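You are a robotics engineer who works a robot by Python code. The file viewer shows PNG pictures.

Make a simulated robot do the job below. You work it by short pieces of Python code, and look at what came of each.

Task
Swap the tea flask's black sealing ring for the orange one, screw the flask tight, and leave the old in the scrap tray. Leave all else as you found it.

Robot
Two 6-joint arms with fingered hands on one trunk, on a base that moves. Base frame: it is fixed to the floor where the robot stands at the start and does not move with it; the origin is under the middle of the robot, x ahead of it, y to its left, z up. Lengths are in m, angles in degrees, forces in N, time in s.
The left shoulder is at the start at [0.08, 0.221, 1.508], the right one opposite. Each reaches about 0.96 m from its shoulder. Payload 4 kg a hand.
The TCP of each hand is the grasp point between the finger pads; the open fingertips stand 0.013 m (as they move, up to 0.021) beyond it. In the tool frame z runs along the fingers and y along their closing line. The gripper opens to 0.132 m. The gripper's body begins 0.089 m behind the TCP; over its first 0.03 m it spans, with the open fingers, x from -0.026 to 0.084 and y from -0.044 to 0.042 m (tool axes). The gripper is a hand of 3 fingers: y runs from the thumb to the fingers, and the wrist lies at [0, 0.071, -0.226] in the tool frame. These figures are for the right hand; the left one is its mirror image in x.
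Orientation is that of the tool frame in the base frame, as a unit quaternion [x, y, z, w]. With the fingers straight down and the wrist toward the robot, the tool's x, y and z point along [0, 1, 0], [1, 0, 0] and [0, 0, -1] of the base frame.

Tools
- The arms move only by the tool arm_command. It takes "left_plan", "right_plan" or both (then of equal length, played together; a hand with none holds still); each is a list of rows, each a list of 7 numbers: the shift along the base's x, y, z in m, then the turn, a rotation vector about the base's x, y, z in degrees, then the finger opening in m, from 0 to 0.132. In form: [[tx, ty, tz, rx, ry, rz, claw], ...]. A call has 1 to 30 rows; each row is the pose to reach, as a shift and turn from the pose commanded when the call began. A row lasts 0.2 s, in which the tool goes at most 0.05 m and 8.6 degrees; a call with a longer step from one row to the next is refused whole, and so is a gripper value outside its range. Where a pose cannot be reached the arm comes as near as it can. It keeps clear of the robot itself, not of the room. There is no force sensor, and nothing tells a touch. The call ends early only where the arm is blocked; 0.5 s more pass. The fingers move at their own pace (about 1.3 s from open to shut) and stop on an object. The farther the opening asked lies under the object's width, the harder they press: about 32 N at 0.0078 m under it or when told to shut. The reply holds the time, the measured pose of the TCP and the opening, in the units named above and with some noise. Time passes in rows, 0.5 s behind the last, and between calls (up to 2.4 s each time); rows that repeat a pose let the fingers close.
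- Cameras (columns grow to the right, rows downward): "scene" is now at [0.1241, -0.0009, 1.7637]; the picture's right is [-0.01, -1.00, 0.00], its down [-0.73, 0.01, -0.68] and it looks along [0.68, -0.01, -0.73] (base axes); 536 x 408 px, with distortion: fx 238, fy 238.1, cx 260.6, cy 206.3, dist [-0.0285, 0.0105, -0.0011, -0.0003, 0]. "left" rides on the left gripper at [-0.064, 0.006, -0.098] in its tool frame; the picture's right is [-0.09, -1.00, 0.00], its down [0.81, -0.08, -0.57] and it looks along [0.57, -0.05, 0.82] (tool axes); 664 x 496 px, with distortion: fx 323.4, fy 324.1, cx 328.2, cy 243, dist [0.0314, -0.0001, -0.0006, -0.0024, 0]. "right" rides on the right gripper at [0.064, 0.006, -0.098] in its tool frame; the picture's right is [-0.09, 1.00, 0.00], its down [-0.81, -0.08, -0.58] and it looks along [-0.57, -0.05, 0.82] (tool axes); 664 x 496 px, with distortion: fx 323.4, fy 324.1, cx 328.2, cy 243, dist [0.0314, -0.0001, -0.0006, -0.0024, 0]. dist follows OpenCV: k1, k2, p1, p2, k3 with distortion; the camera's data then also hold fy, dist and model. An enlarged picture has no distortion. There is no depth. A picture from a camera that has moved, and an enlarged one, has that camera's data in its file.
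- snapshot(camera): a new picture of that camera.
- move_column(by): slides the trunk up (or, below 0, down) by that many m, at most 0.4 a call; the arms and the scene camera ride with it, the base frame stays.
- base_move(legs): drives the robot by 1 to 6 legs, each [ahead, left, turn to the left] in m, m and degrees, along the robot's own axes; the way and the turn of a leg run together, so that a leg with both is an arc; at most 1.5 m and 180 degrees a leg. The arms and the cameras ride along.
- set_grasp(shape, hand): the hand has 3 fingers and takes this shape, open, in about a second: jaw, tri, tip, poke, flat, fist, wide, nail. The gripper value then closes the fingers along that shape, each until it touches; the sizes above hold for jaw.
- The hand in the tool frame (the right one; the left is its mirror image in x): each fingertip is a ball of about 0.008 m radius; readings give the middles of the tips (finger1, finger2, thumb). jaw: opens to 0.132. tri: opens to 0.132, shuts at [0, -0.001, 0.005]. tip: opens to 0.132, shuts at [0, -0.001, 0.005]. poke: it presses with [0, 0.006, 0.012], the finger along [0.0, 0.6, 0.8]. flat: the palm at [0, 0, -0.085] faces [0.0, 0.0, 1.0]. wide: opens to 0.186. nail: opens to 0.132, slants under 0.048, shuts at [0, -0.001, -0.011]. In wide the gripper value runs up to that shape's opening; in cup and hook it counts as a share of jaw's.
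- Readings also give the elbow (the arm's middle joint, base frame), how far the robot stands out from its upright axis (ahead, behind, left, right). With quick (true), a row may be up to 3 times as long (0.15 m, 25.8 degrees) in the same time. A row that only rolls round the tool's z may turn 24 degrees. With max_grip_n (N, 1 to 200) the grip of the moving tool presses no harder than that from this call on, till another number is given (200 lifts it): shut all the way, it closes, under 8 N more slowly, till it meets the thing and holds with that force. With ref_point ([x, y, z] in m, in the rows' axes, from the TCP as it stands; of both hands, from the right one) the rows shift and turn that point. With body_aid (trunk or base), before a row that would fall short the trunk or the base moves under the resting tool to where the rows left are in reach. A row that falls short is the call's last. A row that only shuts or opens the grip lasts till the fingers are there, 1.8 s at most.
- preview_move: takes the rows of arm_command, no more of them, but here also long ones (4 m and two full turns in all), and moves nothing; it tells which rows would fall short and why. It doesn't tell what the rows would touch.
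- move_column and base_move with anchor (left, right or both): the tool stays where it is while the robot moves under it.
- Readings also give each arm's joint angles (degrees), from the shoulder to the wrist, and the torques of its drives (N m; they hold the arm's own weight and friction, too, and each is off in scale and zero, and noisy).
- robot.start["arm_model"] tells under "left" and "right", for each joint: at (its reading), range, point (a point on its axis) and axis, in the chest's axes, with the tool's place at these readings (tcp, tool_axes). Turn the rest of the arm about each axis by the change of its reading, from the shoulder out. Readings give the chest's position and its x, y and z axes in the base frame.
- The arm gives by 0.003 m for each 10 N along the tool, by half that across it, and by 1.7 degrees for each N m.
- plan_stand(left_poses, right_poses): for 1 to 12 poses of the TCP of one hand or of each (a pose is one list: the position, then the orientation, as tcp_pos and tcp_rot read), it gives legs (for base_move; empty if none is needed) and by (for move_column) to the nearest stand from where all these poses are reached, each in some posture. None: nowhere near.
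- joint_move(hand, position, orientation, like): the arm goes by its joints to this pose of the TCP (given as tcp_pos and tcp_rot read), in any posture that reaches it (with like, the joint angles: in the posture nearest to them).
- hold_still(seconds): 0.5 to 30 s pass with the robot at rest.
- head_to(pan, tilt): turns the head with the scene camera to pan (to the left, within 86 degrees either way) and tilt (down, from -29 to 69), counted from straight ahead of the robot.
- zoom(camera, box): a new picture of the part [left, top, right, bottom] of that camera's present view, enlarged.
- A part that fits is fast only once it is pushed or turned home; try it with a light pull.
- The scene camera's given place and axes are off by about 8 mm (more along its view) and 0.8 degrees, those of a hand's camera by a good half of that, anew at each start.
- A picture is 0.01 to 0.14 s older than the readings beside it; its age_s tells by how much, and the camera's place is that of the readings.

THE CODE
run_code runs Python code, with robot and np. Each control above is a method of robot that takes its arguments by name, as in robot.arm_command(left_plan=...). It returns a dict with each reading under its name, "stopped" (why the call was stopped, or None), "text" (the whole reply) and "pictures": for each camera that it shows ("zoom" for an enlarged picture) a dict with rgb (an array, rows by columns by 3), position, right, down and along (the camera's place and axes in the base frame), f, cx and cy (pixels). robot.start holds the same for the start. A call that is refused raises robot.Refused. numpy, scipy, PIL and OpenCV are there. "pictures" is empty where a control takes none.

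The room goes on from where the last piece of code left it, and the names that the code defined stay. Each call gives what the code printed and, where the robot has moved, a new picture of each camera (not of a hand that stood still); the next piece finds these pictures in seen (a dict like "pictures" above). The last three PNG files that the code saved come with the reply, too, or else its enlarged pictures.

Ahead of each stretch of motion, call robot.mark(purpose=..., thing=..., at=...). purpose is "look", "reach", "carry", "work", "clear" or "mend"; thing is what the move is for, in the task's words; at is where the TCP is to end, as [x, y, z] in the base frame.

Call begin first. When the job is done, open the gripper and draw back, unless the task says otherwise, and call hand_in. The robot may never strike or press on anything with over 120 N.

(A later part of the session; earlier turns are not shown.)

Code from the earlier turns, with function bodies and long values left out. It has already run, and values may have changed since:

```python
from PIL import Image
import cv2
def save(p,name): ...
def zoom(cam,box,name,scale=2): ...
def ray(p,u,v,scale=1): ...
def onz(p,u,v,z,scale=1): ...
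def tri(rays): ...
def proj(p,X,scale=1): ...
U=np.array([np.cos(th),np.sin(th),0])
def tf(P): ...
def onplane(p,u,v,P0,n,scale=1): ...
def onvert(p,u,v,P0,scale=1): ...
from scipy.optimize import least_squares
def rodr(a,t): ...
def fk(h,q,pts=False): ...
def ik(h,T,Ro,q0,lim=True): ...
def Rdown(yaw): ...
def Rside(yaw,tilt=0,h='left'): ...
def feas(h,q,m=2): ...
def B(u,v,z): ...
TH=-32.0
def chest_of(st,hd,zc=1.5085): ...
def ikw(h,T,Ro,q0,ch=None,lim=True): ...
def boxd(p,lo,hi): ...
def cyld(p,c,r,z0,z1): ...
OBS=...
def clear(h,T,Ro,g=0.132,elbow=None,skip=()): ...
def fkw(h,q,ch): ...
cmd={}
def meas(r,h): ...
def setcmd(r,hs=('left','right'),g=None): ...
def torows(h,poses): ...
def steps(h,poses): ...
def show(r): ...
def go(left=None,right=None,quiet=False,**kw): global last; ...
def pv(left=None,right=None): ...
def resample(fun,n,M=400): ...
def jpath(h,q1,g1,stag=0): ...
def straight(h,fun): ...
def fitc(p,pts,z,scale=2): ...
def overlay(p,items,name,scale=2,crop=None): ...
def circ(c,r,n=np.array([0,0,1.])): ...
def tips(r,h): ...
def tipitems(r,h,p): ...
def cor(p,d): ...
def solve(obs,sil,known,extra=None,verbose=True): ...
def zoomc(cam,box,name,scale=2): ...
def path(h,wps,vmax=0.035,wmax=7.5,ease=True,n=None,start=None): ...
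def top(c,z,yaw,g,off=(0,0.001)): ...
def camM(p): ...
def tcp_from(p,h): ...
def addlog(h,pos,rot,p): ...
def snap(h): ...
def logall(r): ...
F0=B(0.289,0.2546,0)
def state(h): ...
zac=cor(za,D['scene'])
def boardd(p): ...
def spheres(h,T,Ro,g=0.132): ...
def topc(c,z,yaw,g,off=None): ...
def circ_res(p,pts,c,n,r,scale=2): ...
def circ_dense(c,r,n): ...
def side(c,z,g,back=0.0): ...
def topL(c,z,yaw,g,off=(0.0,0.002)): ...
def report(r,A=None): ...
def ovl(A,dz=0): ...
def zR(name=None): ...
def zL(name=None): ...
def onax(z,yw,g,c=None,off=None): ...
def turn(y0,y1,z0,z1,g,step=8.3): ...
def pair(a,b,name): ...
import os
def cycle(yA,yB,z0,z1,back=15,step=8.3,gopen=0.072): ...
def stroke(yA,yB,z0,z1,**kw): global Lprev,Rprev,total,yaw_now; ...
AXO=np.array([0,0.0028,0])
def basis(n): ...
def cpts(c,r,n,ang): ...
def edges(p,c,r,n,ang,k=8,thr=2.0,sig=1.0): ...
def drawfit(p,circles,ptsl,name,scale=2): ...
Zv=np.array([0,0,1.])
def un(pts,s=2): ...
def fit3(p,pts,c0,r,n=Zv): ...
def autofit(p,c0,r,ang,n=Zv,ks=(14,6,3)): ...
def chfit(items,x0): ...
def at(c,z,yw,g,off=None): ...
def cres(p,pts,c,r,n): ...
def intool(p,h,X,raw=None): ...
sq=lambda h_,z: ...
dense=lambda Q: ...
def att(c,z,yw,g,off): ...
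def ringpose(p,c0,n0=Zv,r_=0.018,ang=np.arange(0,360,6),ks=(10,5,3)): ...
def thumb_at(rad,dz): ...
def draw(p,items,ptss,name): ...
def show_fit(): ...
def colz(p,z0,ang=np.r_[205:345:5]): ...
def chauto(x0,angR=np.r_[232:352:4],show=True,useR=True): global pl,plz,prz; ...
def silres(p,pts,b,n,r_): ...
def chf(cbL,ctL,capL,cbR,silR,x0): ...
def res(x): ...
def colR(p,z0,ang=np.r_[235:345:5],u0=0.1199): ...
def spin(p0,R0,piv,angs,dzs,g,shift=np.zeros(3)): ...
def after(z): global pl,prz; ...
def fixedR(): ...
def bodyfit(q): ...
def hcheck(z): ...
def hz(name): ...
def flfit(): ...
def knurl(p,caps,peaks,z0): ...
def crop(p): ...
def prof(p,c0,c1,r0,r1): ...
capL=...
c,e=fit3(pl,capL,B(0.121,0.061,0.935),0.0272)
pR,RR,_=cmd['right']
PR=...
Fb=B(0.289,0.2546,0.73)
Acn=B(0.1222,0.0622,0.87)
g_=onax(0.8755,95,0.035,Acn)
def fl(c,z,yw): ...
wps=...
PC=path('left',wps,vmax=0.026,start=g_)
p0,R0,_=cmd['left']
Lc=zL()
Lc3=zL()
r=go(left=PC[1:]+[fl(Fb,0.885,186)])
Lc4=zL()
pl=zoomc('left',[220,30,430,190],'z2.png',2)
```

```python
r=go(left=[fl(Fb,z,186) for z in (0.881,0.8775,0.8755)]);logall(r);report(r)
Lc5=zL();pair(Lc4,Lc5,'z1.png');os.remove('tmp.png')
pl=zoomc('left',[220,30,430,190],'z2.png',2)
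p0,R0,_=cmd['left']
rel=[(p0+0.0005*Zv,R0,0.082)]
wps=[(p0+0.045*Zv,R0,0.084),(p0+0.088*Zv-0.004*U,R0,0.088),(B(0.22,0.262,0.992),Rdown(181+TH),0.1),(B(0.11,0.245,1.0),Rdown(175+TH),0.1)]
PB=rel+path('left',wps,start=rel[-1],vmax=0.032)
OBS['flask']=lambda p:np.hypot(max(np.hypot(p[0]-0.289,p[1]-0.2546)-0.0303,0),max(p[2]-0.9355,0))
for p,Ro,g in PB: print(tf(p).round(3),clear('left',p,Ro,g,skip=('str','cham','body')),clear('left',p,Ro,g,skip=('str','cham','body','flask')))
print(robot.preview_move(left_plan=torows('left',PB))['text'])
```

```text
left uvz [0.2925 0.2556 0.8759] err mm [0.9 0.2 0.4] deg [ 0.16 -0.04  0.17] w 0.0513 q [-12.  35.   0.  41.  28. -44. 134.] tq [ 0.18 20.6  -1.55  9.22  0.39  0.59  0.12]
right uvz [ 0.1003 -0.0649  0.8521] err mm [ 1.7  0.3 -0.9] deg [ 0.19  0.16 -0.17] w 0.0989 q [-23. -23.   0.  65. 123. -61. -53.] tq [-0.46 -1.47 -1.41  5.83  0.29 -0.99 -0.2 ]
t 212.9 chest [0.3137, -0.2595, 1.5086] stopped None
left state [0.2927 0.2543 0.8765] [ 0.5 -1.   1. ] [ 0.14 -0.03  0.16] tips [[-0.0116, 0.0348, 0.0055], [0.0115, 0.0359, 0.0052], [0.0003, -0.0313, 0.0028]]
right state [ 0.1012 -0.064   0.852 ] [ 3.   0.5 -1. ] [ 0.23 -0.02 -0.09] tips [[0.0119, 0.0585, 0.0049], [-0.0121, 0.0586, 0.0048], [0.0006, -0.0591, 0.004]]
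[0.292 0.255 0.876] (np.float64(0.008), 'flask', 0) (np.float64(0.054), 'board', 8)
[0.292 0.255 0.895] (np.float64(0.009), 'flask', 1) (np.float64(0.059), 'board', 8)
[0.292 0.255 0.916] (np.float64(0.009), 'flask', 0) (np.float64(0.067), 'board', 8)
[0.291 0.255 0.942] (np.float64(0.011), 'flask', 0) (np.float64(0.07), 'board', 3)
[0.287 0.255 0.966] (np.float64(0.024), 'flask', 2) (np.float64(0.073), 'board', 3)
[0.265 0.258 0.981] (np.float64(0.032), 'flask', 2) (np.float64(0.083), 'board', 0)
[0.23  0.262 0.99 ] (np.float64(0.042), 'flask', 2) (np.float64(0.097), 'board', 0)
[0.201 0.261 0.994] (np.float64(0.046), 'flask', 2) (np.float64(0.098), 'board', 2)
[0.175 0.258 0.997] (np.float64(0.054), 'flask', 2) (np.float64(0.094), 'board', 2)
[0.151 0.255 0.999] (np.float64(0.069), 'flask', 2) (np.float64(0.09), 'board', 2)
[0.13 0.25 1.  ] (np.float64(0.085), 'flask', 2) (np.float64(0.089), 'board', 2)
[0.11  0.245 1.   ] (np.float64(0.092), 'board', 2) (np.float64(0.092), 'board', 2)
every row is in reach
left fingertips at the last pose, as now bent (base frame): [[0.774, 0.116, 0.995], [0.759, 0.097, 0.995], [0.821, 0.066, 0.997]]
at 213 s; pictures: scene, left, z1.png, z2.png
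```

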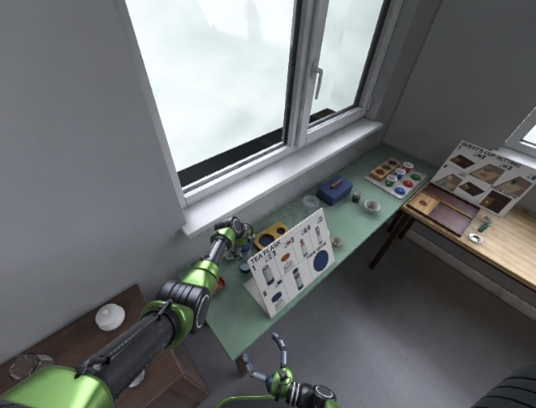

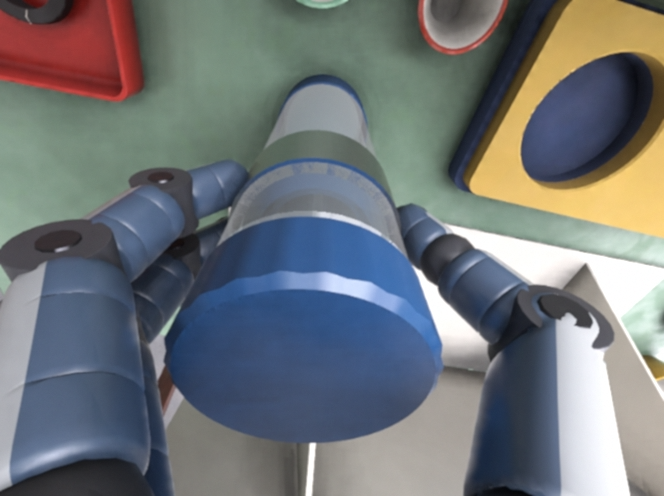

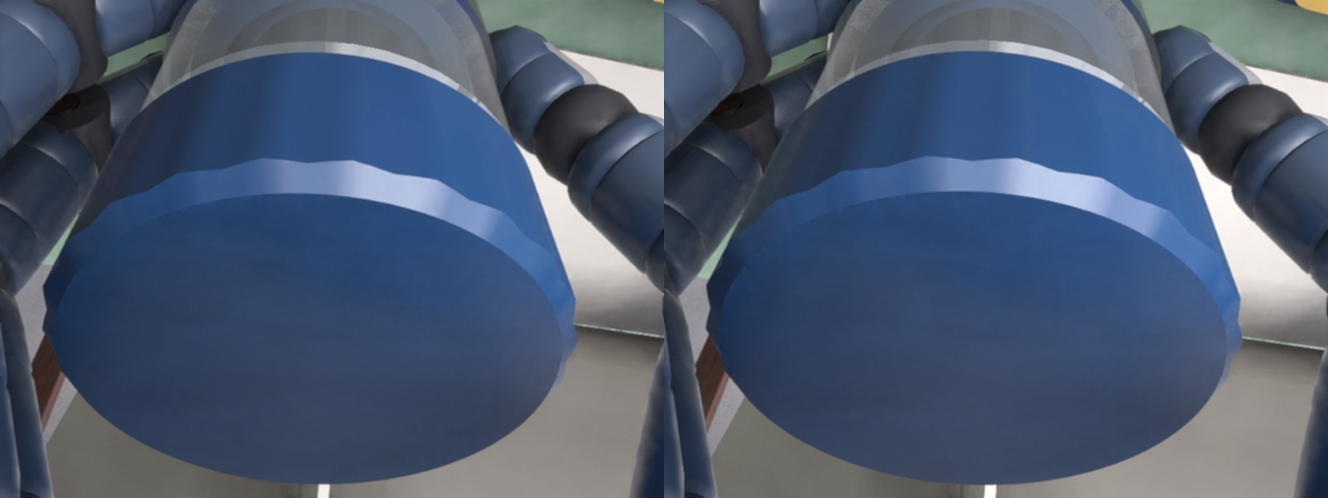

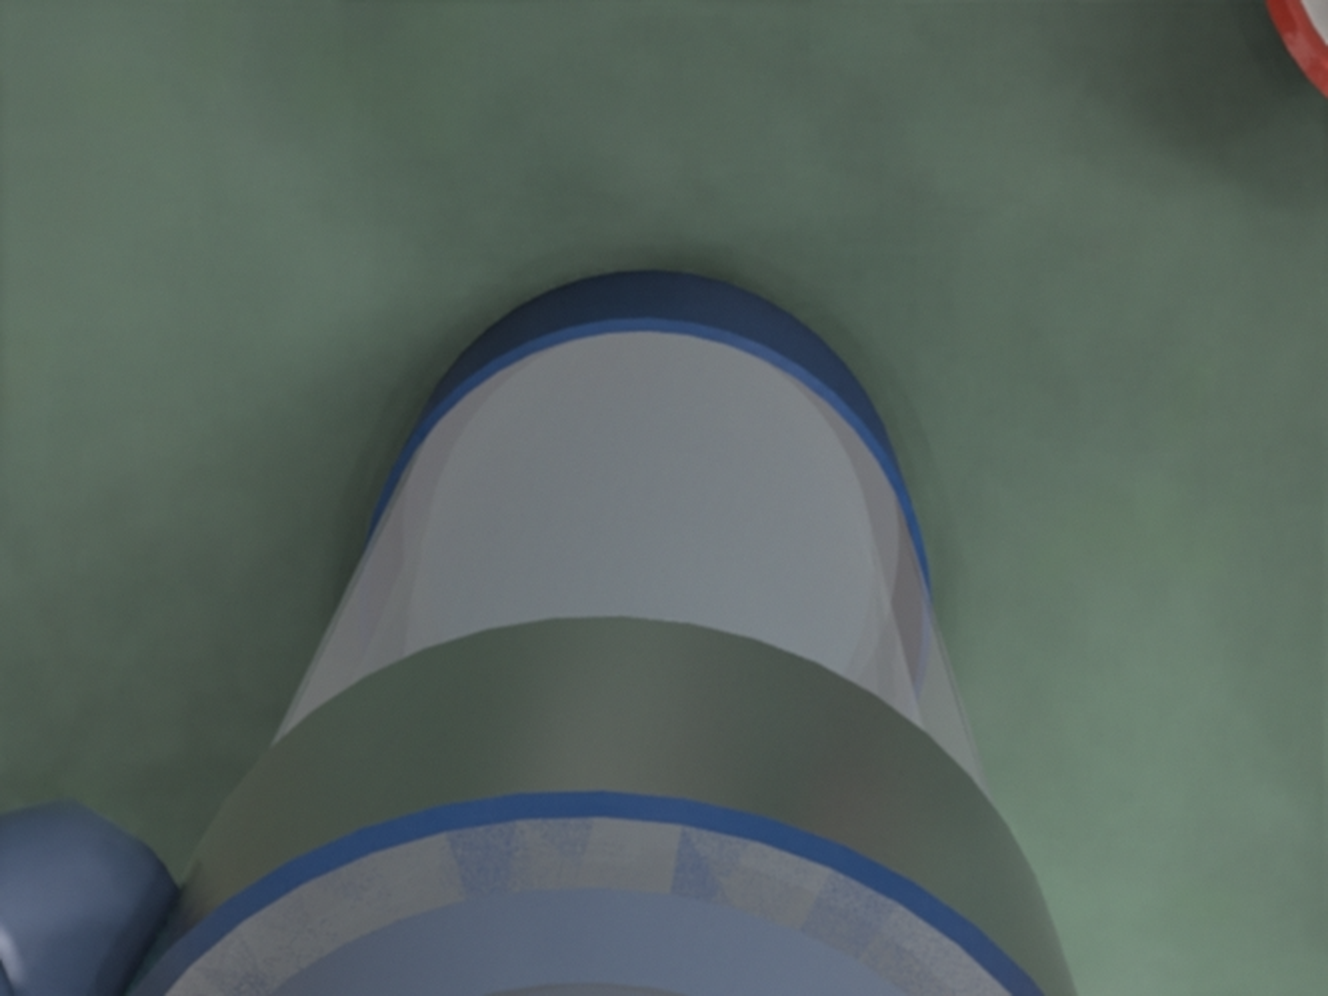

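```python
robot.mark(purpose='clear',thing='tea flask',at=[float(x) for x in PB[-1][0]])
r=go(left=PB);logall(r)
ps=zoom('scene',[180,215,330,327],'z1.png',2)
pl=zoomc('left',[200,0,664,348],'z2.png',2)
prz=zoomc('right',[230,40,480,228],'z3.png',2)
```

```text
left uvz [0.1125 0.2451 1.0001] err mm [ 2.1 -1.2  0.1] deg [-0.15  0.05 -0.02] w 0.1009 q [  2.  11.   0.  99.  33. -86. 128.] tq [ 0.02 13.21 -1.87  8.21  0.41  0.39  0.1 ]
right uvz [ 0.1003 -0.0654  0.8523] err mm [ 1.5 -0.2 -0.7] deg [ 0.19  0.16 -0.17] w 0.0989 q [-23. -23.   0.  64. 123. -61. -53.] tq [-0.47 -0.82 -1.39  6.1   0.29 -0.93 -0.17]
t 216.7 chest [0.3114, -0.2585, 1.5095] stopped None
at 217 s; pictures: scene, left, z1.png, z2.png, z3.png
```

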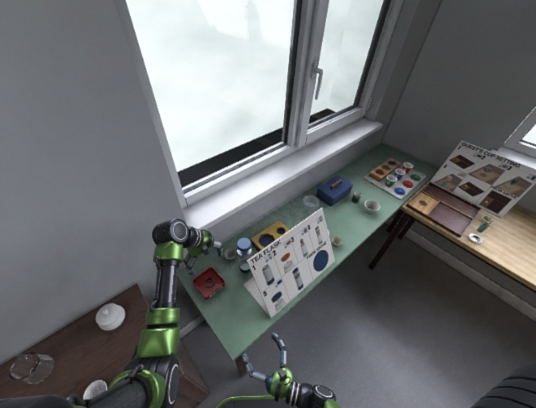

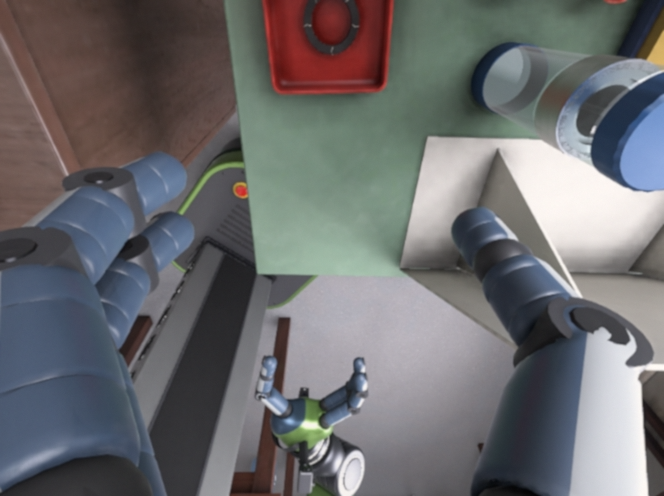

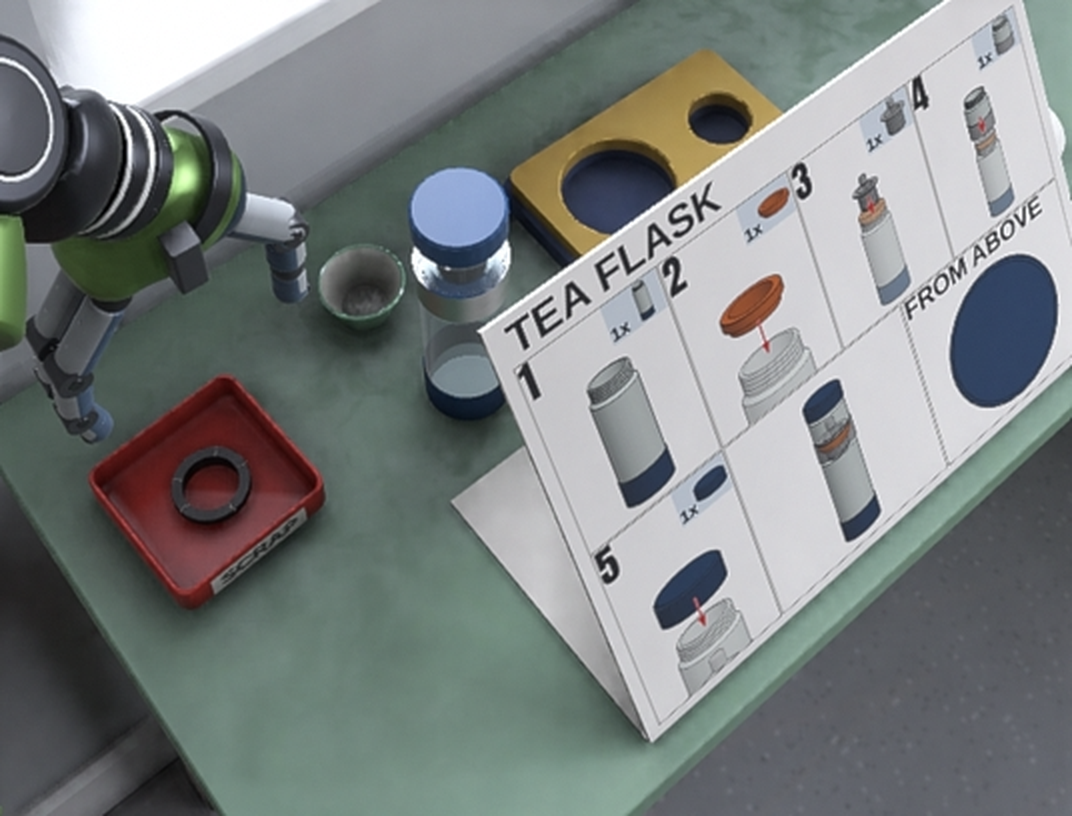

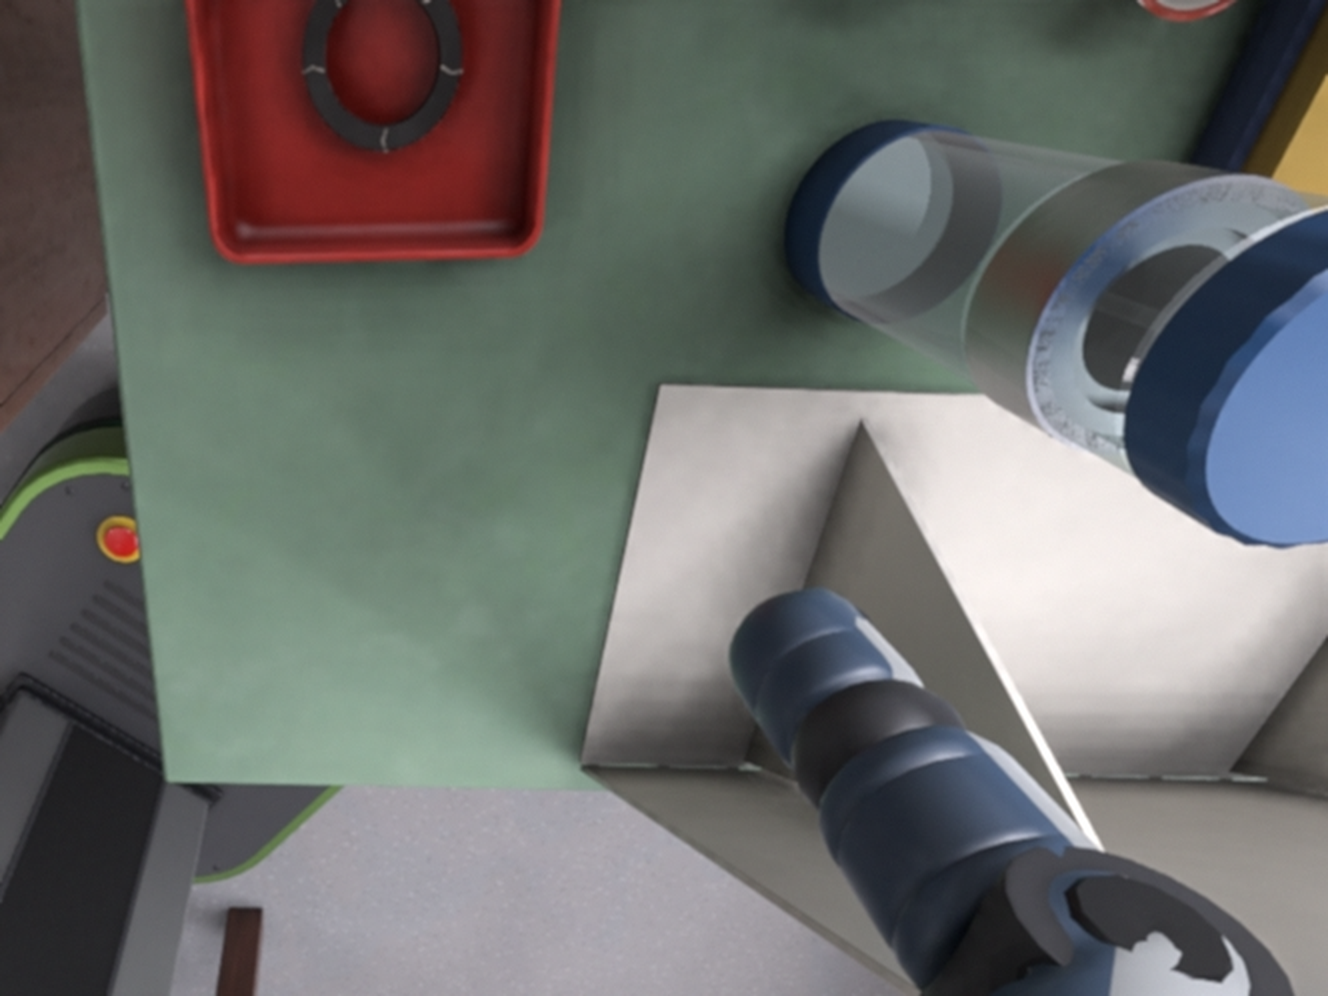

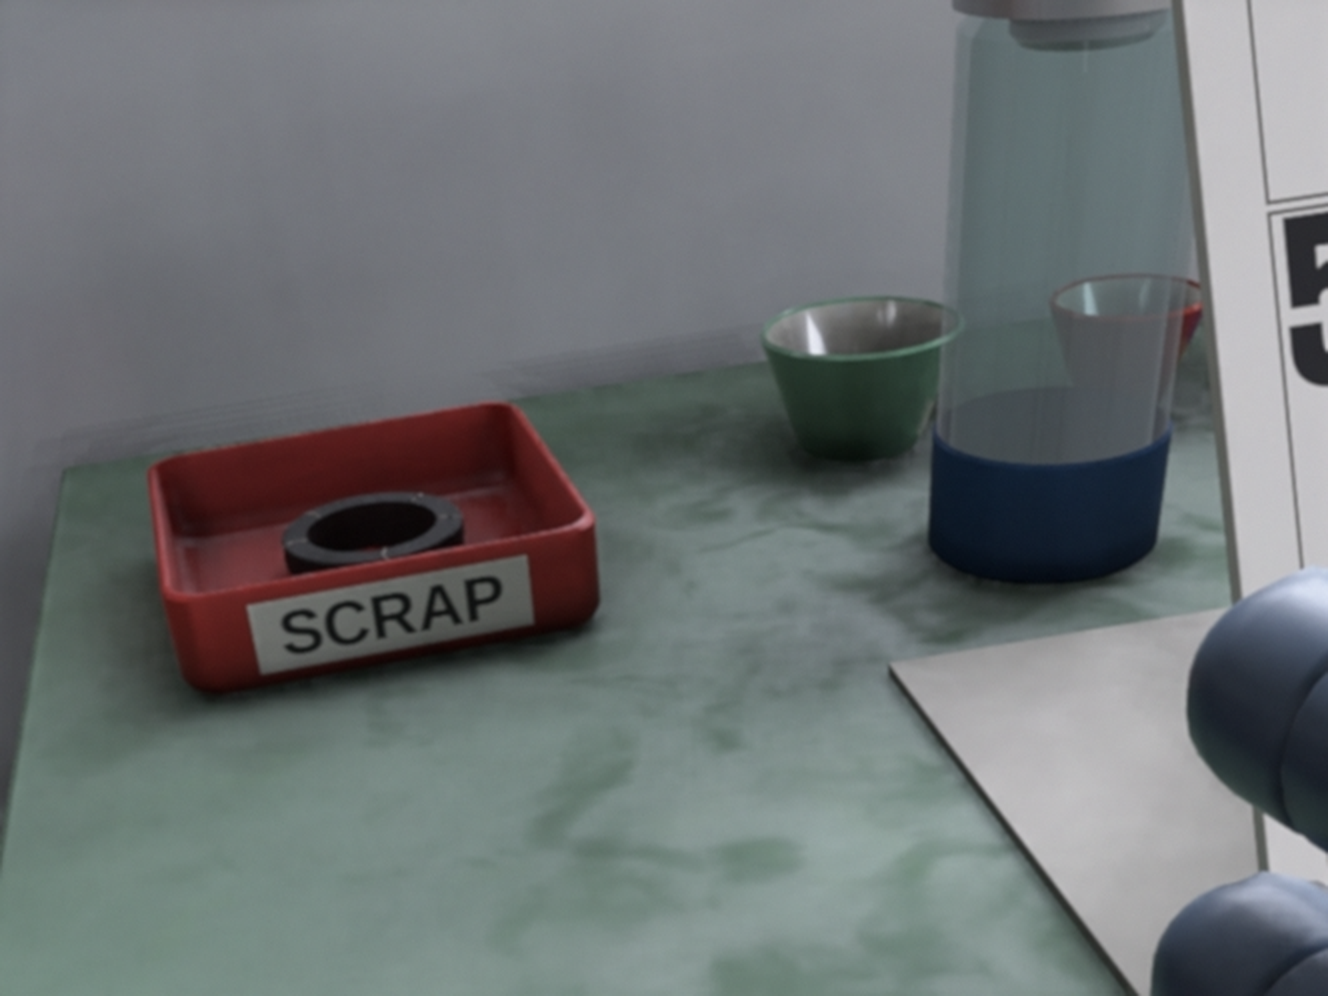

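```python
bootB=un([(880,121),(840,137),(805,172),(787,225),(795,275),(825,303)])
s=least_squares(lambda x:cres(pl,bootB,B(x[0],x[1],0.7305),0.0296,Zv)*1000,[0.289,0.2546],x_scale=0.001);print('flask foot',s.x.round(4),'F0',tf(np.array([F0[0],F0[1],0.73]))[:2])
p=snap('scene')
for nm in ['zac','zjc','z6c','zf','zg','zh','zi']:
    q_=globals().get(nm)
    if isinstance(q_,dict) and 'rgb' in q_: print(nm,np.round(q_['position'],3),q_['rgb'].shape,round(q_['f']))
a=robot.start['pictures']['scene'];az=zoom('scene',[170,130,440,335],'z1.png',2)
Image.fromarray(cv2.resize(a['rgb'],None,fx=2.5,fy=2.5,interpolation=cv2.INTER_CUBIC)).save('z2.png')
Image.fromarray(cv2.resize(zac['rgb'],None,fx=2,fy=2,interpolation=cv2.INTER_CUBIC)).save('z3.png')
```

```text
flask foot [0.2936 0.2549] F0 [0.289  0.2546]
zac [0.122 0.003 1.763] (408, 536, 3) 1285
zjc [ 0.557 -0.253  0.924] (498, 664, 3) 1032
z6c [0.122 0.003 1.763] (408, 536, 3) 2024
zf [ 0.12  -0.001  1.764] (408, 536, 3) 940
zg [ 0.243 -0.063  0.924] (498, 664, 3) 1029
zh [0.701 0.141 1.148] (498, 664, 3) 960
zi [0.936 0.088 1.148] (498, 664, 3) 1130
at 217 s; pictures: z1.png, z2.png, z3.png
```

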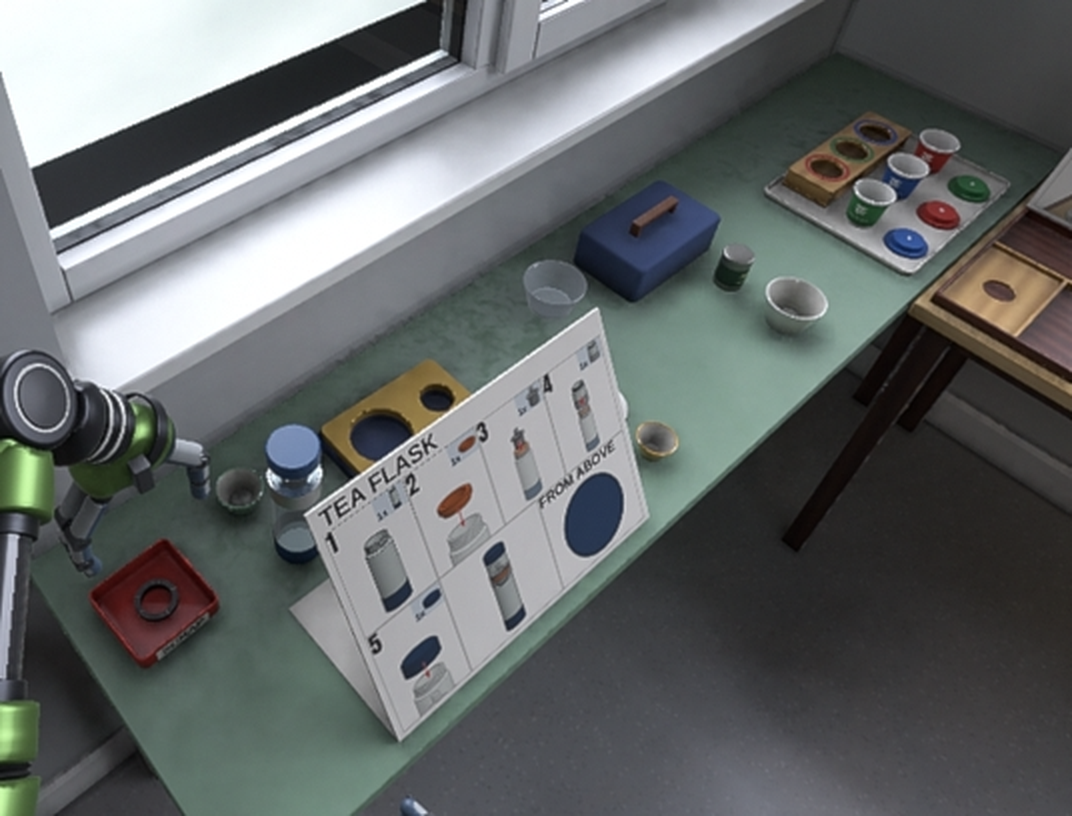

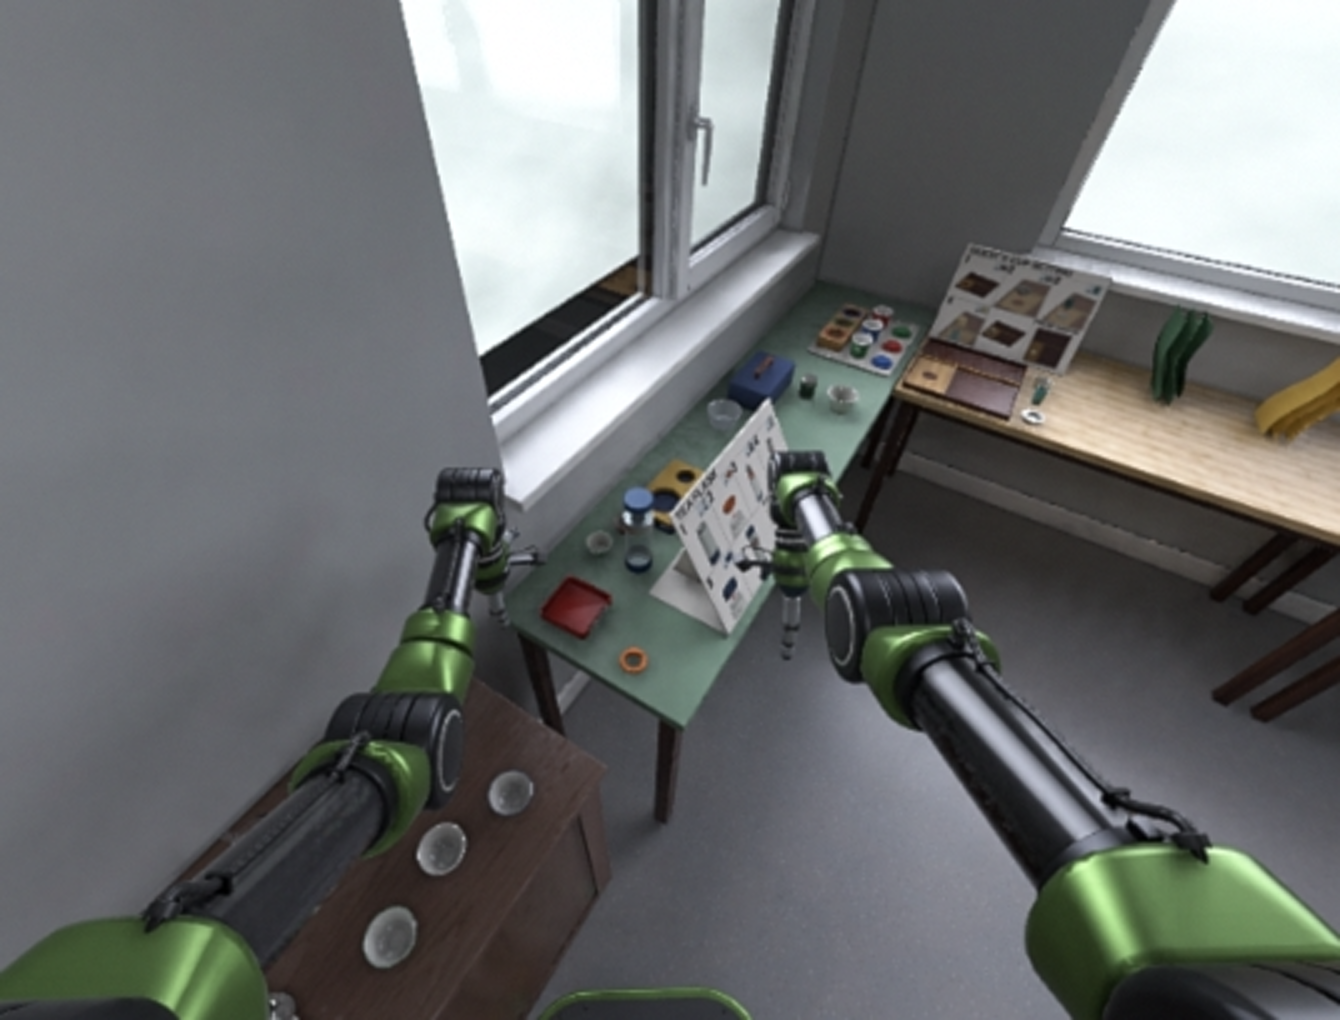

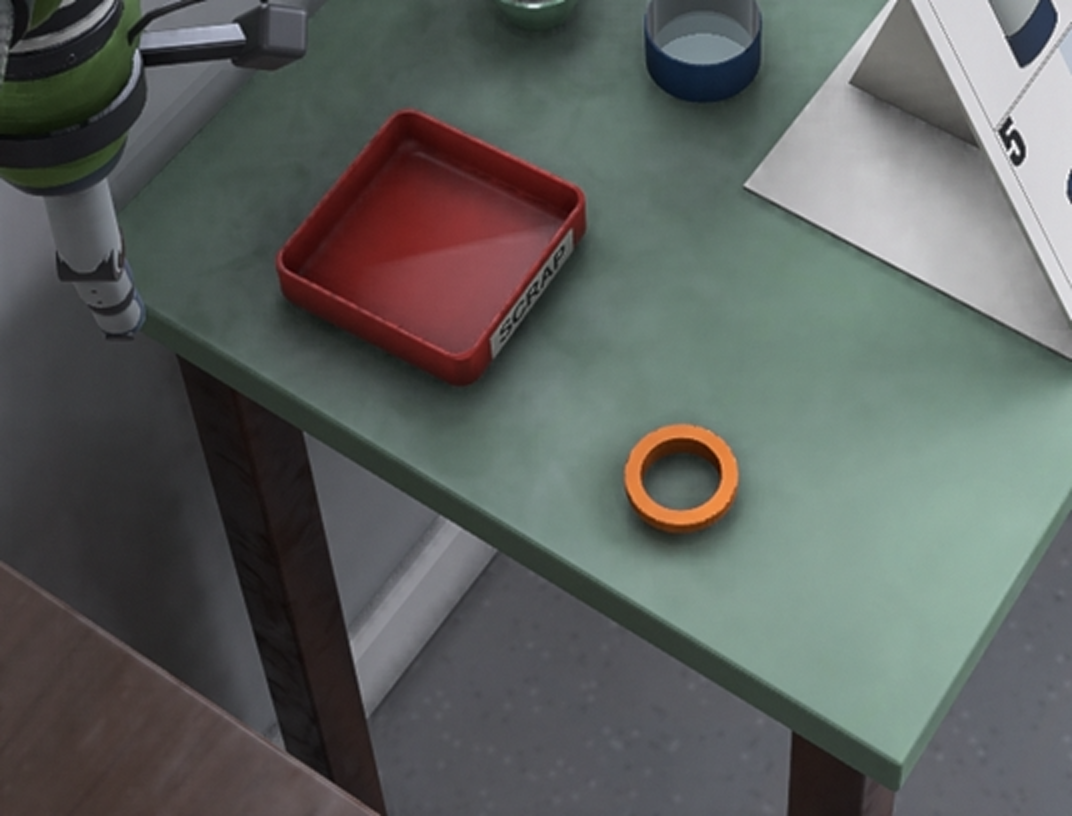

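Request:
hand_in()

```text
Handed in.
```

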